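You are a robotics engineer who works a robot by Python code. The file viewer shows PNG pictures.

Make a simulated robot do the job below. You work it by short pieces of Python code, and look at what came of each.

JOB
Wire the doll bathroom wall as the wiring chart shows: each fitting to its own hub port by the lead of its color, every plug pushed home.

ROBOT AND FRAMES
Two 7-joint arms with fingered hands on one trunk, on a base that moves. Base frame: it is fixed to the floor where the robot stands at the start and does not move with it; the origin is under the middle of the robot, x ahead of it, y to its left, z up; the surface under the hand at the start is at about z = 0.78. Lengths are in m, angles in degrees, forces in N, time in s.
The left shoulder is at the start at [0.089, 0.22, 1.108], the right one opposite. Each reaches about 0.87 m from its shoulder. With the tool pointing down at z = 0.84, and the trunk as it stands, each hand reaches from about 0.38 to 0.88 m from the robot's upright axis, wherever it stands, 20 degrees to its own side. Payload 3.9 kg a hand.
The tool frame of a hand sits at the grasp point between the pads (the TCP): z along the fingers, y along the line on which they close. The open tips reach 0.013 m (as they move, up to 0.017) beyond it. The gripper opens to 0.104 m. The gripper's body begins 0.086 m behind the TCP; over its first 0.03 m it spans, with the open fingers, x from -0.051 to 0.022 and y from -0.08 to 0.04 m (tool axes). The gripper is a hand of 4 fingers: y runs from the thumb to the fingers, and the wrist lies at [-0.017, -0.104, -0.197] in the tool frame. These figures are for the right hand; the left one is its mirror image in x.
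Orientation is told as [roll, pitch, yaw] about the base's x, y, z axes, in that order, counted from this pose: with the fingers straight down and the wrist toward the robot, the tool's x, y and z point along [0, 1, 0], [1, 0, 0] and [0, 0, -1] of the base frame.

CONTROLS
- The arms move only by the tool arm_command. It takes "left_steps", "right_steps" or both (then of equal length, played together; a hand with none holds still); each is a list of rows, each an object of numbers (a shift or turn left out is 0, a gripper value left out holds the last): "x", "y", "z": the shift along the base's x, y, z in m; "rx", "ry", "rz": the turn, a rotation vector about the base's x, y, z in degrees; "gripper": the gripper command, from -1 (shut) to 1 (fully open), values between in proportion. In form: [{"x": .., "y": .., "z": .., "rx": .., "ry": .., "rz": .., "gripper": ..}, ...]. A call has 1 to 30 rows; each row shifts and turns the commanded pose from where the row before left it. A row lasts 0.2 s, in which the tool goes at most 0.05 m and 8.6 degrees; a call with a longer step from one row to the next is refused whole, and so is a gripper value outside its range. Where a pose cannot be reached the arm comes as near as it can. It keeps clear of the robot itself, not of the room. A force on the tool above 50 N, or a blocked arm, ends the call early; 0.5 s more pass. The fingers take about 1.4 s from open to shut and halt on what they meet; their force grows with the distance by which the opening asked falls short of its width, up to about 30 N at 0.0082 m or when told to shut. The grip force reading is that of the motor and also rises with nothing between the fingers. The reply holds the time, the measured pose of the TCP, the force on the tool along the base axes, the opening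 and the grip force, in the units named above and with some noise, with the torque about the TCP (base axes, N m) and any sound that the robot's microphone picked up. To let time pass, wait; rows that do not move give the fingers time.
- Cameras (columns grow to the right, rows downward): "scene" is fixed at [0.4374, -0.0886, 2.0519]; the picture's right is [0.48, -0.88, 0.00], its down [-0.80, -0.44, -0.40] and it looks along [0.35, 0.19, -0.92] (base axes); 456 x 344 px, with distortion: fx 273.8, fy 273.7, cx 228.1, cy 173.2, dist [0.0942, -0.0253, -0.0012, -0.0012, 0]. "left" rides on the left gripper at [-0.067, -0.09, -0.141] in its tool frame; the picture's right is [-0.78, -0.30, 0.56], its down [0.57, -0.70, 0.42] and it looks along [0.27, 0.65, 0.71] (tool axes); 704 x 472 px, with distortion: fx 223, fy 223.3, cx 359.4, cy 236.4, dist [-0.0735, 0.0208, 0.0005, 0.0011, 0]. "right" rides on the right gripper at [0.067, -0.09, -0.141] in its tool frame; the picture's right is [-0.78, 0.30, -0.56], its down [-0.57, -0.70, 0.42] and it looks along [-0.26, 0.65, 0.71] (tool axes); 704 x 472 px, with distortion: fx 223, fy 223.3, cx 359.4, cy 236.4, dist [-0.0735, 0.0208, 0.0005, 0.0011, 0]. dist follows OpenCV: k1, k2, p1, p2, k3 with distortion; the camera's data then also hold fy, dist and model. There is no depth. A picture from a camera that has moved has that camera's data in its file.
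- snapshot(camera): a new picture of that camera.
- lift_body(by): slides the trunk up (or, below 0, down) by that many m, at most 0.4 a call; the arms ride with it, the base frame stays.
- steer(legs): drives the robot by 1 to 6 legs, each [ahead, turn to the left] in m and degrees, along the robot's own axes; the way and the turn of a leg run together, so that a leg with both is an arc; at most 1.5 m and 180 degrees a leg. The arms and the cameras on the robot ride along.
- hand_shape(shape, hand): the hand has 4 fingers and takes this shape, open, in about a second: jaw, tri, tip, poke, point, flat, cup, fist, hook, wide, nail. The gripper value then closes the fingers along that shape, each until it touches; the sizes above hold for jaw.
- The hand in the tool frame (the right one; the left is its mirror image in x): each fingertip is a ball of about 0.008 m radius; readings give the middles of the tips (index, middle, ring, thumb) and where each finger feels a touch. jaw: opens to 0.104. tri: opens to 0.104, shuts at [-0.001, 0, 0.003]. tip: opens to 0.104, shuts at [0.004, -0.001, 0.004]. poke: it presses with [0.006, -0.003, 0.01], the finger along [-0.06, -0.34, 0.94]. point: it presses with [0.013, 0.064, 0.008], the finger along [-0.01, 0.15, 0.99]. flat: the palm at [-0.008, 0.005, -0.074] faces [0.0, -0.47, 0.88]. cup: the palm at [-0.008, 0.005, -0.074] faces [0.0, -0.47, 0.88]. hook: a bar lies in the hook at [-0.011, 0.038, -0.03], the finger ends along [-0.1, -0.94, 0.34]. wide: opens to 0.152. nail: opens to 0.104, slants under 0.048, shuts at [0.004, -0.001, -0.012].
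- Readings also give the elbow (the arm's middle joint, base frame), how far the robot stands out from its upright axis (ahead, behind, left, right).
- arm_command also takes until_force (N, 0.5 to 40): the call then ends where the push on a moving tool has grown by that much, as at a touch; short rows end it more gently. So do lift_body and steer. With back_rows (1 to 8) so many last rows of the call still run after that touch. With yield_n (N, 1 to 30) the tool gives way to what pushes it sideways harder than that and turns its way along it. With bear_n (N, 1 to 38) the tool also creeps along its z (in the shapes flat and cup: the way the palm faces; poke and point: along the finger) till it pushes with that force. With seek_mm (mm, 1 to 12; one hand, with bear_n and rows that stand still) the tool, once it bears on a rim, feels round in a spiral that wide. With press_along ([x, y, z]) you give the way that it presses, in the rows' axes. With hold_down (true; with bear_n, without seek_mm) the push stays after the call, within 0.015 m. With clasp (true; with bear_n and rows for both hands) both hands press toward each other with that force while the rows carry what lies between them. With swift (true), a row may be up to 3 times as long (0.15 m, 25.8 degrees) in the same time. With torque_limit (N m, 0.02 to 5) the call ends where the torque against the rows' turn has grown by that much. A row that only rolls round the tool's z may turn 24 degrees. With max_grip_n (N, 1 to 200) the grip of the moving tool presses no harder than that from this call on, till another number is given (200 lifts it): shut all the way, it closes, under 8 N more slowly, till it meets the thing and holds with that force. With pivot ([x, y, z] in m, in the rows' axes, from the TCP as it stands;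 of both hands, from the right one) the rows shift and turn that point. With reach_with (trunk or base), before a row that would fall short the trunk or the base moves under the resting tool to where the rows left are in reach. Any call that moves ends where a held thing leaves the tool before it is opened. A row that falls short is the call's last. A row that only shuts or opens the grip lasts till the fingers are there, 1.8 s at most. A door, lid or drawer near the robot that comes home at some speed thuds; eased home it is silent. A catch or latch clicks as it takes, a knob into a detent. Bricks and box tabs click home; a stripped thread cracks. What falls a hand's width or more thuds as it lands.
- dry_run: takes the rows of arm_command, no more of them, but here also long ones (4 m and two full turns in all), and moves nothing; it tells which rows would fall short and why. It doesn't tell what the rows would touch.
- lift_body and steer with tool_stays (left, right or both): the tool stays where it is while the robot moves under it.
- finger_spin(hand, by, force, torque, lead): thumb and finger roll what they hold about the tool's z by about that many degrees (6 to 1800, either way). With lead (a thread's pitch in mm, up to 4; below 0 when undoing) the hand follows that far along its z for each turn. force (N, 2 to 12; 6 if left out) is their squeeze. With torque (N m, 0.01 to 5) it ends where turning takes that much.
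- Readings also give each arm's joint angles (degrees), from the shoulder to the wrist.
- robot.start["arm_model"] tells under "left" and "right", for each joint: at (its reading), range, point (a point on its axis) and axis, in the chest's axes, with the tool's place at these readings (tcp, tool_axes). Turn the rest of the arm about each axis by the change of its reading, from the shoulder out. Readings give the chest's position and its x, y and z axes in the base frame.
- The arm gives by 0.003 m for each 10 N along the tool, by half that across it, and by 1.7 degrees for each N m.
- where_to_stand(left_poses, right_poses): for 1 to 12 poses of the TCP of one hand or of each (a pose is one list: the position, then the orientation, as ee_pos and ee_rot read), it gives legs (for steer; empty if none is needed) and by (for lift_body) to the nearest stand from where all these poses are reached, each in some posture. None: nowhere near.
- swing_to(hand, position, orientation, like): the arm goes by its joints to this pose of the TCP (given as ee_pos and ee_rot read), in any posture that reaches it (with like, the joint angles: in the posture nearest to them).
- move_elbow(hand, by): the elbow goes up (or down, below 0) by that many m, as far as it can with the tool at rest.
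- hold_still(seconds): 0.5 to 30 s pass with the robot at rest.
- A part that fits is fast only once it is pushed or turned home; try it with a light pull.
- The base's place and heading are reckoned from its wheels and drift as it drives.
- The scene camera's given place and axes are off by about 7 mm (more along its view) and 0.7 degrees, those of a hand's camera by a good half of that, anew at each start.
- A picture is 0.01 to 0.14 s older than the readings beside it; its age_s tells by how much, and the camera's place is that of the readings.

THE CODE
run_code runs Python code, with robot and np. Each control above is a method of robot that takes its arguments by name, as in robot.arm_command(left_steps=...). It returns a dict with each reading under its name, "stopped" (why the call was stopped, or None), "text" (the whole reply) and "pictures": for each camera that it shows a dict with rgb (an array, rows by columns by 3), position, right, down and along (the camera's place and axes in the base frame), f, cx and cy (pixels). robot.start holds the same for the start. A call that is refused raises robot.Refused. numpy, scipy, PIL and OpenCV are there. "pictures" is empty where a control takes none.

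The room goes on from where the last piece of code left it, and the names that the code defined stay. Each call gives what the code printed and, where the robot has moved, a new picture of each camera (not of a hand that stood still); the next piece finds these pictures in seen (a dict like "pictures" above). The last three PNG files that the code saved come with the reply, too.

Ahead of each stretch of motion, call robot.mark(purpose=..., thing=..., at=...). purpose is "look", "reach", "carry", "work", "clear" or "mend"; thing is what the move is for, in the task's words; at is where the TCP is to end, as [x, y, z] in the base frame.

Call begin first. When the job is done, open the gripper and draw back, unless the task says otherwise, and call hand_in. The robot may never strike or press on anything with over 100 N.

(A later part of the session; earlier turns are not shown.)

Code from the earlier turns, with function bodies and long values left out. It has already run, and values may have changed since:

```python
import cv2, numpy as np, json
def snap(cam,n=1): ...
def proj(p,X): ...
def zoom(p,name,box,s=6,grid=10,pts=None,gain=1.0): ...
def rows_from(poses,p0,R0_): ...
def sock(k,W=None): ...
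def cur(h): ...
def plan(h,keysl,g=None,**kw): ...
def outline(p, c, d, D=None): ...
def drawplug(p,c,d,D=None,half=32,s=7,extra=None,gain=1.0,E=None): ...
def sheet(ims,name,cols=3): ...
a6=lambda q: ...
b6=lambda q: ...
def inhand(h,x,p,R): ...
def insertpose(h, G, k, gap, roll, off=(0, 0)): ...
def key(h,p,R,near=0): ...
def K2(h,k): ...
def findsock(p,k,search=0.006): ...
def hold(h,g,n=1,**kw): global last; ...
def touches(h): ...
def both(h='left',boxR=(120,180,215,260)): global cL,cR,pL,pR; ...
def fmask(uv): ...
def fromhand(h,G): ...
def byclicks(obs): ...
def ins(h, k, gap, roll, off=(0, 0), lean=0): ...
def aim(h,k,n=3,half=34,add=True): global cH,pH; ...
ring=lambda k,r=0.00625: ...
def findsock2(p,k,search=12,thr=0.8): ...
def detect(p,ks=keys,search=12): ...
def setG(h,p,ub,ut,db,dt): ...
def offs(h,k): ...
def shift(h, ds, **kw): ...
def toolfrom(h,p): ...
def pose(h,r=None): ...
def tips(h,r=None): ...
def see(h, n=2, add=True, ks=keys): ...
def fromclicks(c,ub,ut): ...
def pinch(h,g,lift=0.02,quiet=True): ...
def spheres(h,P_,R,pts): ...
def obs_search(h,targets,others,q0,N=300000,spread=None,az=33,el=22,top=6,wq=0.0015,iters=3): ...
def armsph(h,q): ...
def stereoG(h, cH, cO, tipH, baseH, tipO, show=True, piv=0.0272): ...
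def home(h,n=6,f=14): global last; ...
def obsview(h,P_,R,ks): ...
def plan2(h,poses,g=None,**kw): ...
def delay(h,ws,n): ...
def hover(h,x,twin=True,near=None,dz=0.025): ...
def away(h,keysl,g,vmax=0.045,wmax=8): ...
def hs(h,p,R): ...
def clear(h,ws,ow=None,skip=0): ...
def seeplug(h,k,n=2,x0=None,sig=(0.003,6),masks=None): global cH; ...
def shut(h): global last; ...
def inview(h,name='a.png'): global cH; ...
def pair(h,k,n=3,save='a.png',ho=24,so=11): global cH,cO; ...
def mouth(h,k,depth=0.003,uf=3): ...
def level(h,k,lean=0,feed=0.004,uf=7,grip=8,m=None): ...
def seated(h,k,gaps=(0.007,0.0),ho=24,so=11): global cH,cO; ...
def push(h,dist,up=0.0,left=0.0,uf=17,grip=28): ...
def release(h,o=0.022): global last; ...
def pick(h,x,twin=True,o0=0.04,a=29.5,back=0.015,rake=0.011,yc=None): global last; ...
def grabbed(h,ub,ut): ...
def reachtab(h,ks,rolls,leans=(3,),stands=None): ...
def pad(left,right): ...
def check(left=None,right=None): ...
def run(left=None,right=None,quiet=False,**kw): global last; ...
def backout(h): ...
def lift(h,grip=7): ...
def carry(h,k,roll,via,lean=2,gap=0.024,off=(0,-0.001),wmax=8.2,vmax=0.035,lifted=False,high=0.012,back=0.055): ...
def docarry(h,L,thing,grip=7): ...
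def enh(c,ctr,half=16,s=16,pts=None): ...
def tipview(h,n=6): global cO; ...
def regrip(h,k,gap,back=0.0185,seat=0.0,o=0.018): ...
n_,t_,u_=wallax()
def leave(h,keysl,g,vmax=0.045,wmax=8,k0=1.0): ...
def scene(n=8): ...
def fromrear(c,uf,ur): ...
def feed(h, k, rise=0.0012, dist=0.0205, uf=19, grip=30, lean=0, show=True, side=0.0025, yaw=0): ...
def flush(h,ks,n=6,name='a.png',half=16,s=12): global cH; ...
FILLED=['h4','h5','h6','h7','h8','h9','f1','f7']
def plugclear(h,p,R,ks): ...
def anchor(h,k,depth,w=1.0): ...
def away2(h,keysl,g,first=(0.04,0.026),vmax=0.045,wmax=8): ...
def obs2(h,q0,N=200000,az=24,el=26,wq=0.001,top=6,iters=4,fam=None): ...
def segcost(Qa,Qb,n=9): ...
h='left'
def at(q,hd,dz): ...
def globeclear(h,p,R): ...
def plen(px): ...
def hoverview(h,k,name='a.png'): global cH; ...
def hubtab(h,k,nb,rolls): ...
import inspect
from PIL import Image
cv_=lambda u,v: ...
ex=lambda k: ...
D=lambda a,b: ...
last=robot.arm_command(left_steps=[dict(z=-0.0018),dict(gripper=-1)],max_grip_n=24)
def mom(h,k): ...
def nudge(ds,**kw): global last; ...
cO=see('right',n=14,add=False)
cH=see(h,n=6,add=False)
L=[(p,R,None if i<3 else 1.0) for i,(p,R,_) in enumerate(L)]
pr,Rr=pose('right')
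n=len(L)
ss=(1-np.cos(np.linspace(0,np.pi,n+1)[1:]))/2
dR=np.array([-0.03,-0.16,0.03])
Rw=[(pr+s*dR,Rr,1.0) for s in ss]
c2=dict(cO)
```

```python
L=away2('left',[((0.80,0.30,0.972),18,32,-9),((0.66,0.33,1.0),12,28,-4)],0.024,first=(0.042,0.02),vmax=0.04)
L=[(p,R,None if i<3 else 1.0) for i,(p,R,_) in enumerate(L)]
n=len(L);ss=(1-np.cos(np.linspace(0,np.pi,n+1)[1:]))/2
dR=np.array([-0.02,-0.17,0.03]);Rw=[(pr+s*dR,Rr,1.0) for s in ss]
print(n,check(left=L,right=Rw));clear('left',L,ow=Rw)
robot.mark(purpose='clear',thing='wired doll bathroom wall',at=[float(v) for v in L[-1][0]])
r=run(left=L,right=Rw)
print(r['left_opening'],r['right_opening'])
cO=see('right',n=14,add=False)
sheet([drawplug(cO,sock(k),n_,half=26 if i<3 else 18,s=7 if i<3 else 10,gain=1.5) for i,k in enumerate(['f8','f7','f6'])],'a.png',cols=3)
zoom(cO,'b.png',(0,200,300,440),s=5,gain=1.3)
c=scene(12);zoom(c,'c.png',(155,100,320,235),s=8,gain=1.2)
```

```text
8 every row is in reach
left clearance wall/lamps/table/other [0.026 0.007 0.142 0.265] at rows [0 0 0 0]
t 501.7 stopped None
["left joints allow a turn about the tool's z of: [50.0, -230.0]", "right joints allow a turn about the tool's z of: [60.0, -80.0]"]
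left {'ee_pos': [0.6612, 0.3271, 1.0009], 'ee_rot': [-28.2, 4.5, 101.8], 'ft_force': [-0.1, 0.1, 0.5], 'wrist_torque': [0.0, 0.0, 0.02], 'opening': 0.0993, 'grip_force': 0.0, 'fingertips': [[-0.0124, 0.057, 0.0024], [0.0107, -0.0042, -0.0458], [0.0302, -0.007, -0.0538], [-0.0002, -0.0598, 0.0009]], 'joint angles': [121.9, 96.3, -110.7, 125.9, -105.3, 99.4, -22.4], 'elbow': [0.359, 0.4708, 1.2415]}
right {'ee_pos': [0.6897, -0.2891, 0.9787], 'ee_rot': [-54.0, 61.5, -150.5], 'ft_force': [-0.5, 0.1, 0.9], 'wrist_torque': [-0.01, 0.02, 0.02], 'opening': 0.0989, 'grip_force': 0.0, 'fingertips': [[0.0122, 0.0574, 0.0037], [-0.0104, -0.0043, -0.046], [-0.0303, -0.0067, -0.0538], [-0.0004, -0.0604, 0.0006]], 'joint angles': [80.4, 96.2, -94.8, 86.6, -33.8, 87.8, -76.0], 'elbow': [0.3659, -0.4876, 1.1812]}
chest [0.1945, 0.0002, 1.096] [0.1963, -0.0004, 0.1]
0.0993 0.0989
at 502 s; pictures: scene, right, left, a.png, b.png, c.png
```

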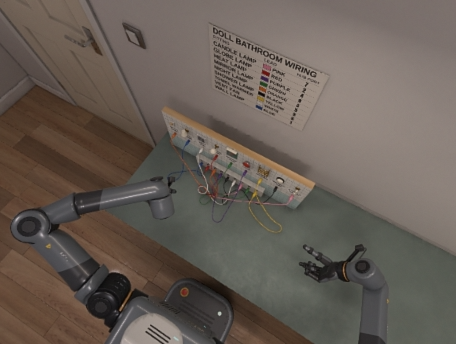

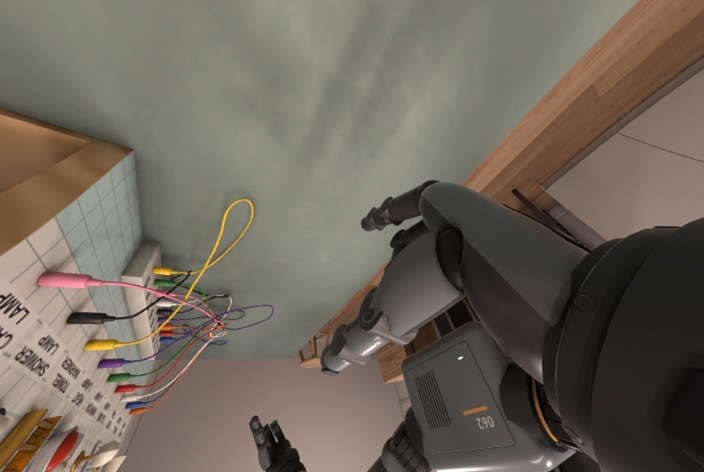

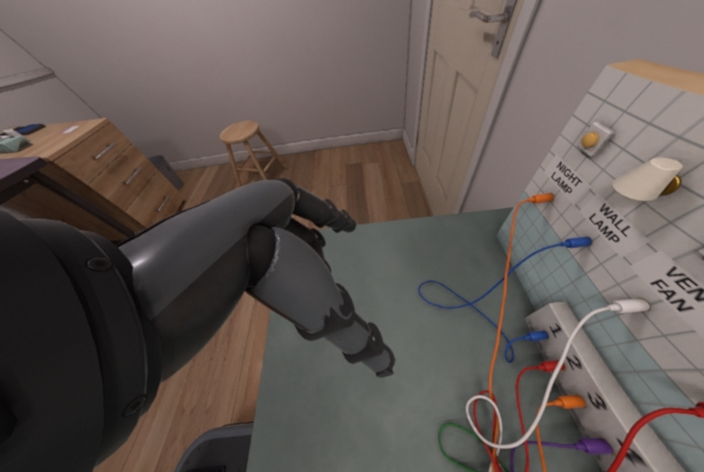

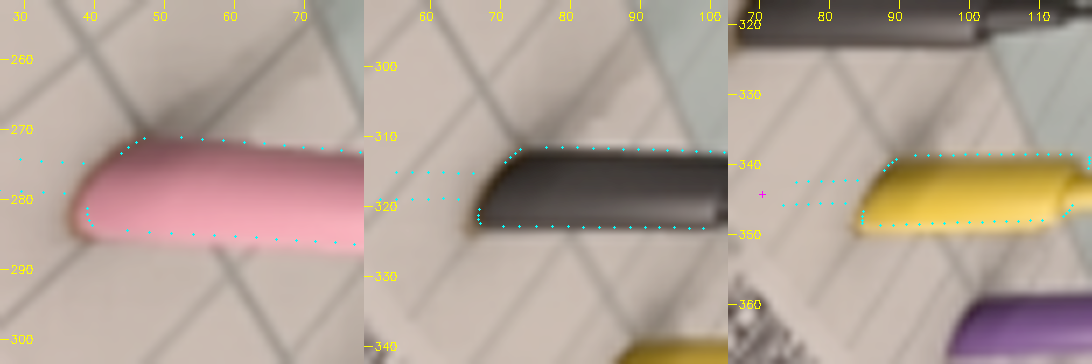

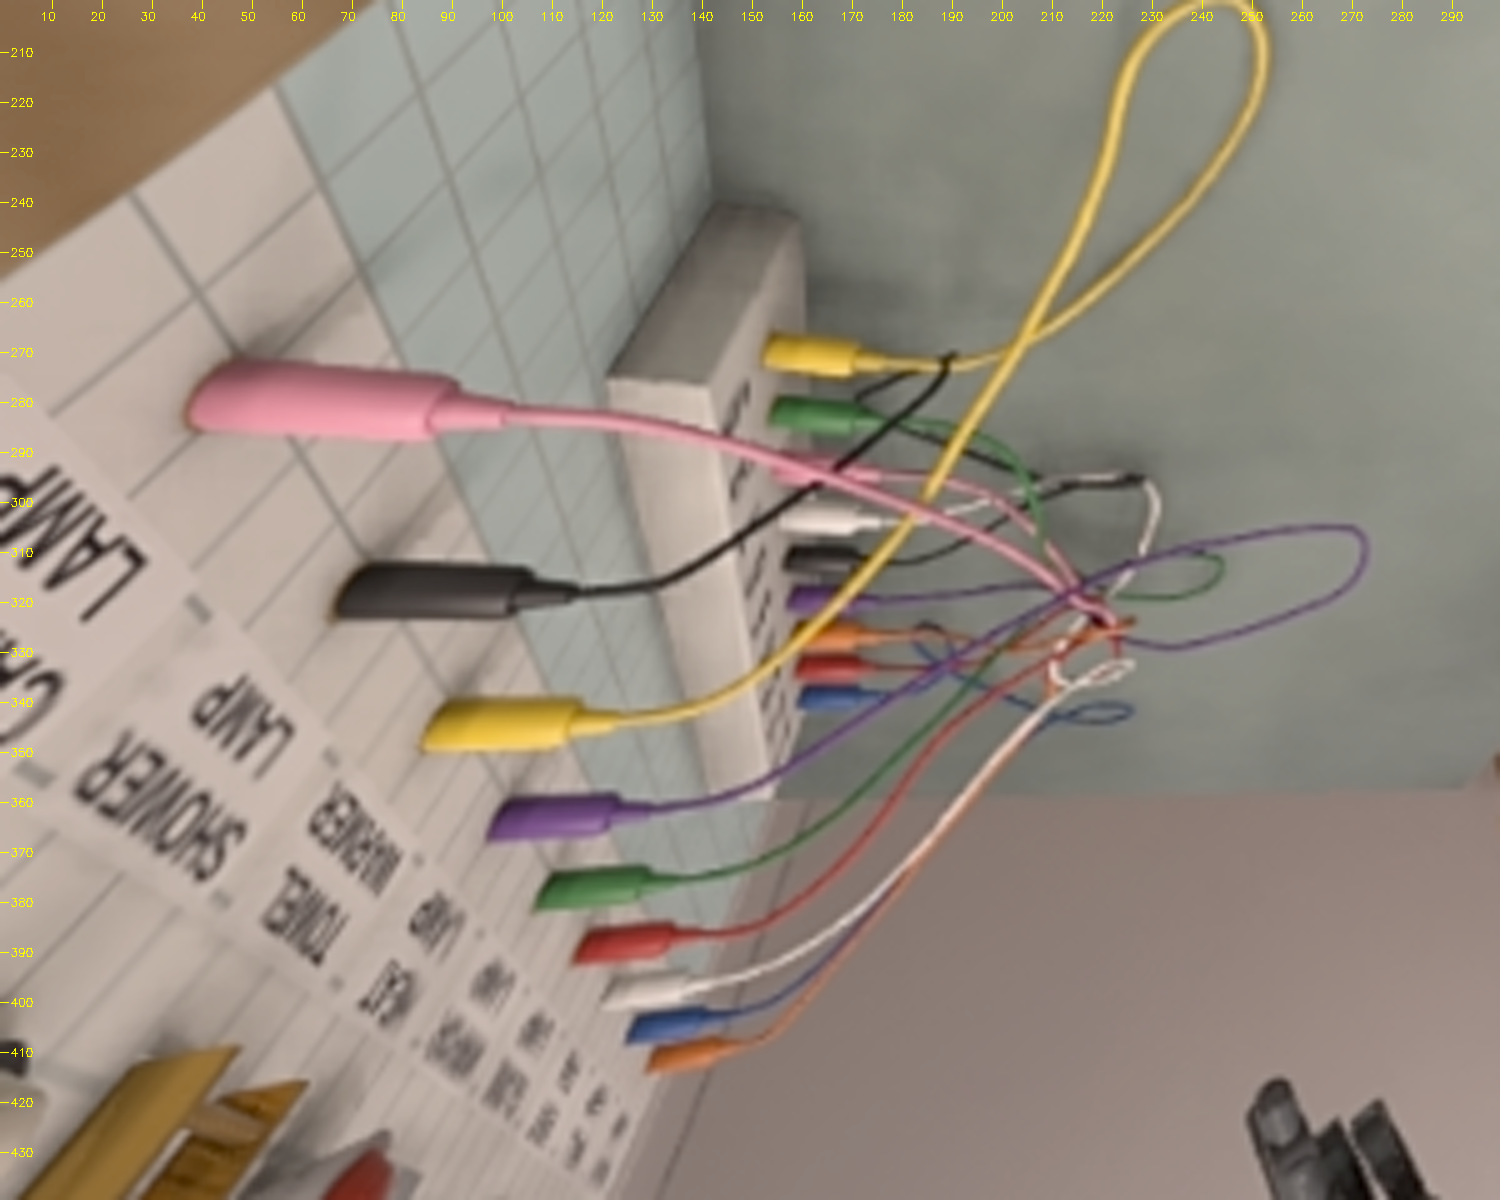

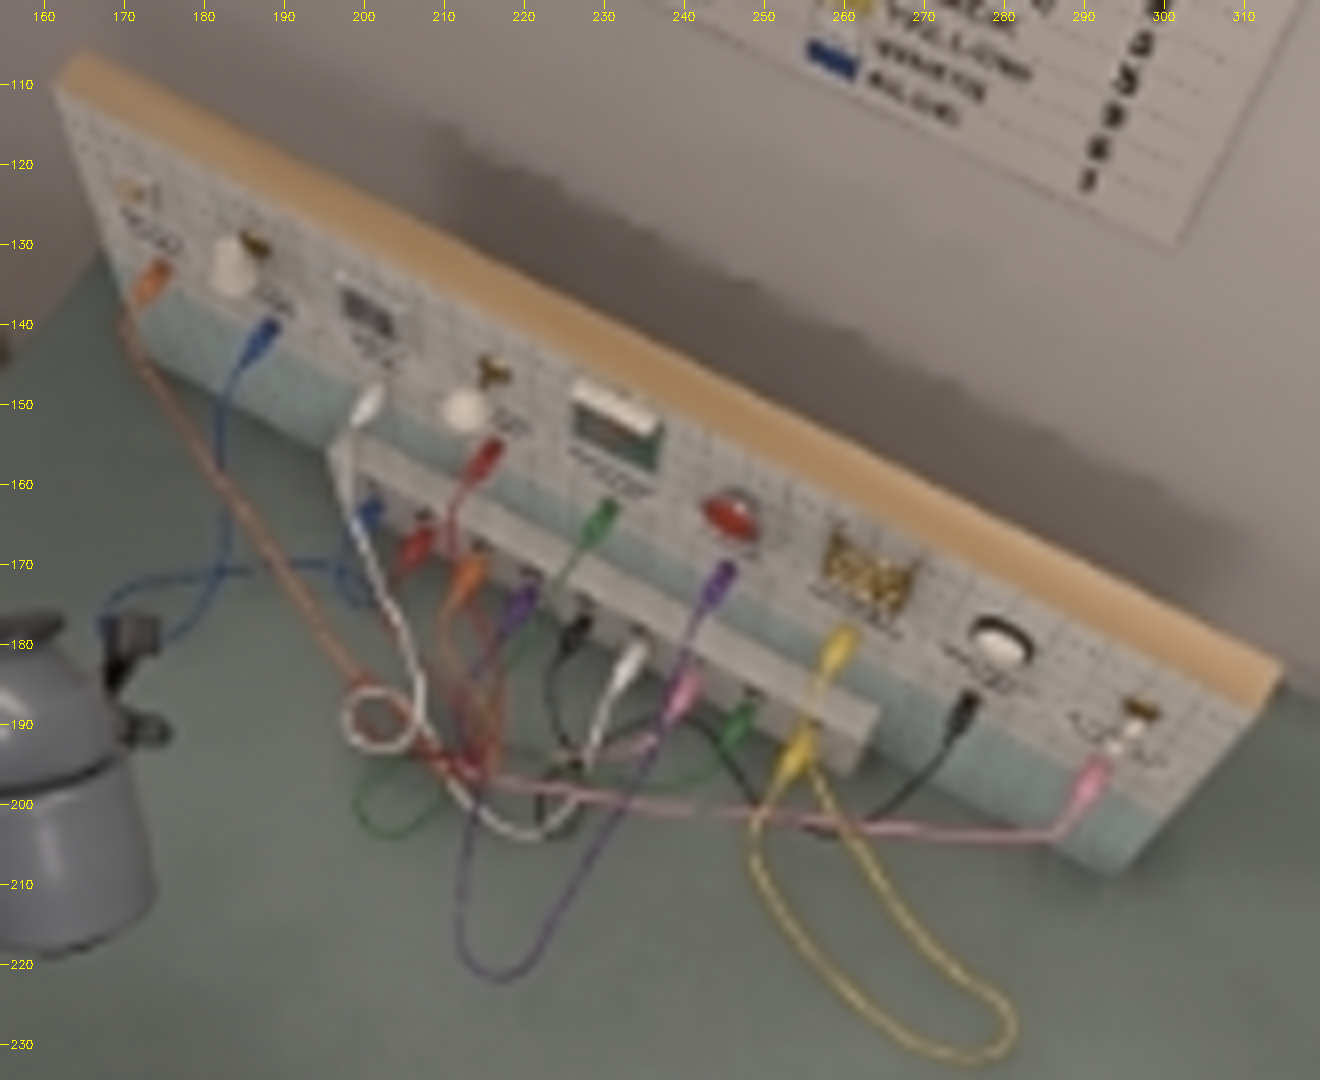

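```python
c=snap('scene',30);img=np.clip(c['rgb'],0,255).astype(np.uint8)
src=np.float32([[209,22],[328.5,74],[302,131],[209.5,88]]);dst=np.float32([[0,0],[1200,0],[1200,820],[0,820]])
Image.fromarray(cv2.warpPerspective(img,cv2.getPerspectiveTransform(src,dst),(1200,820),flags=cv2.INTER_LANCZOS4)).save('a.png')
zoom(snap('left',6),'b.png',(430,130,704,472),s=3,gain=1.3)
```

```text
at 502 s; pictures: a.png, b.png
```

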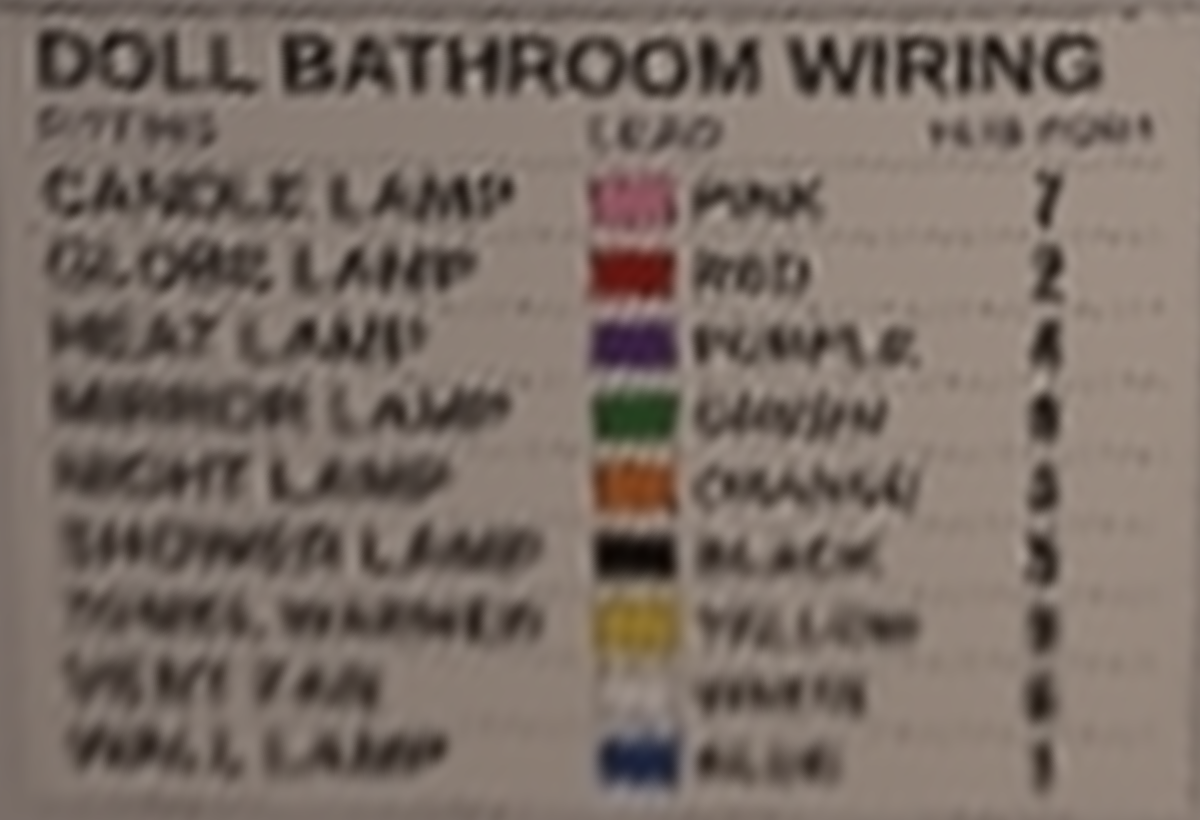

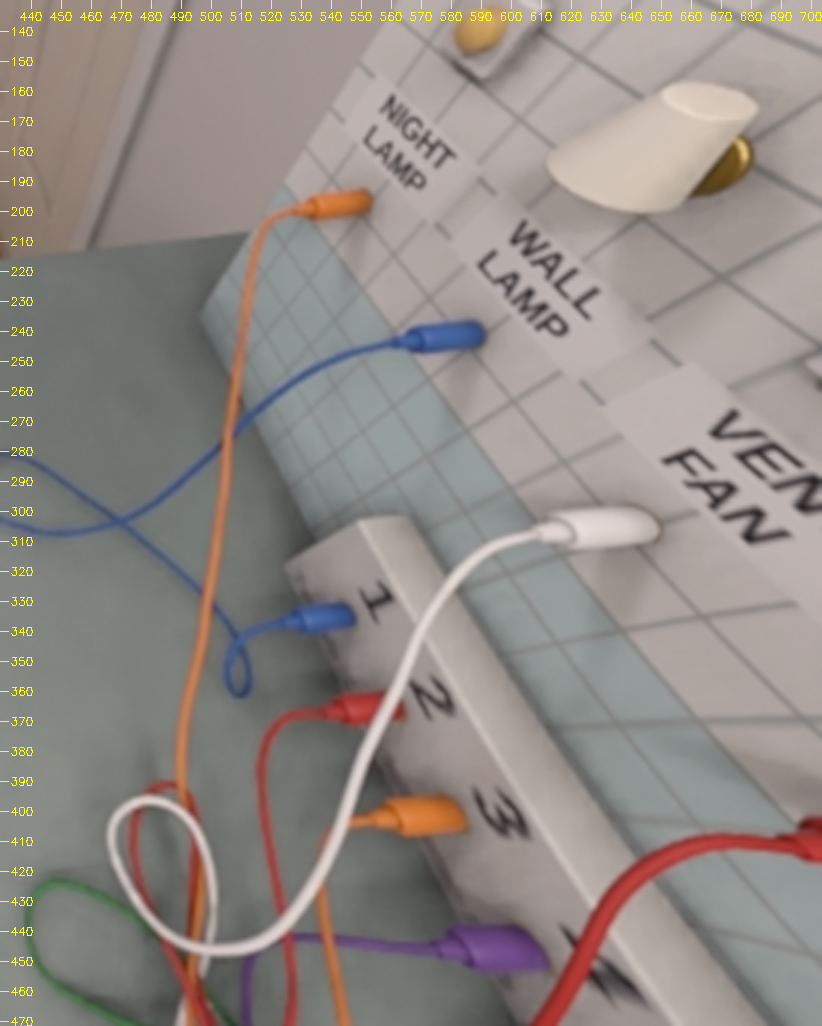

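Request:
hand_in()

```text
Handed in.
```

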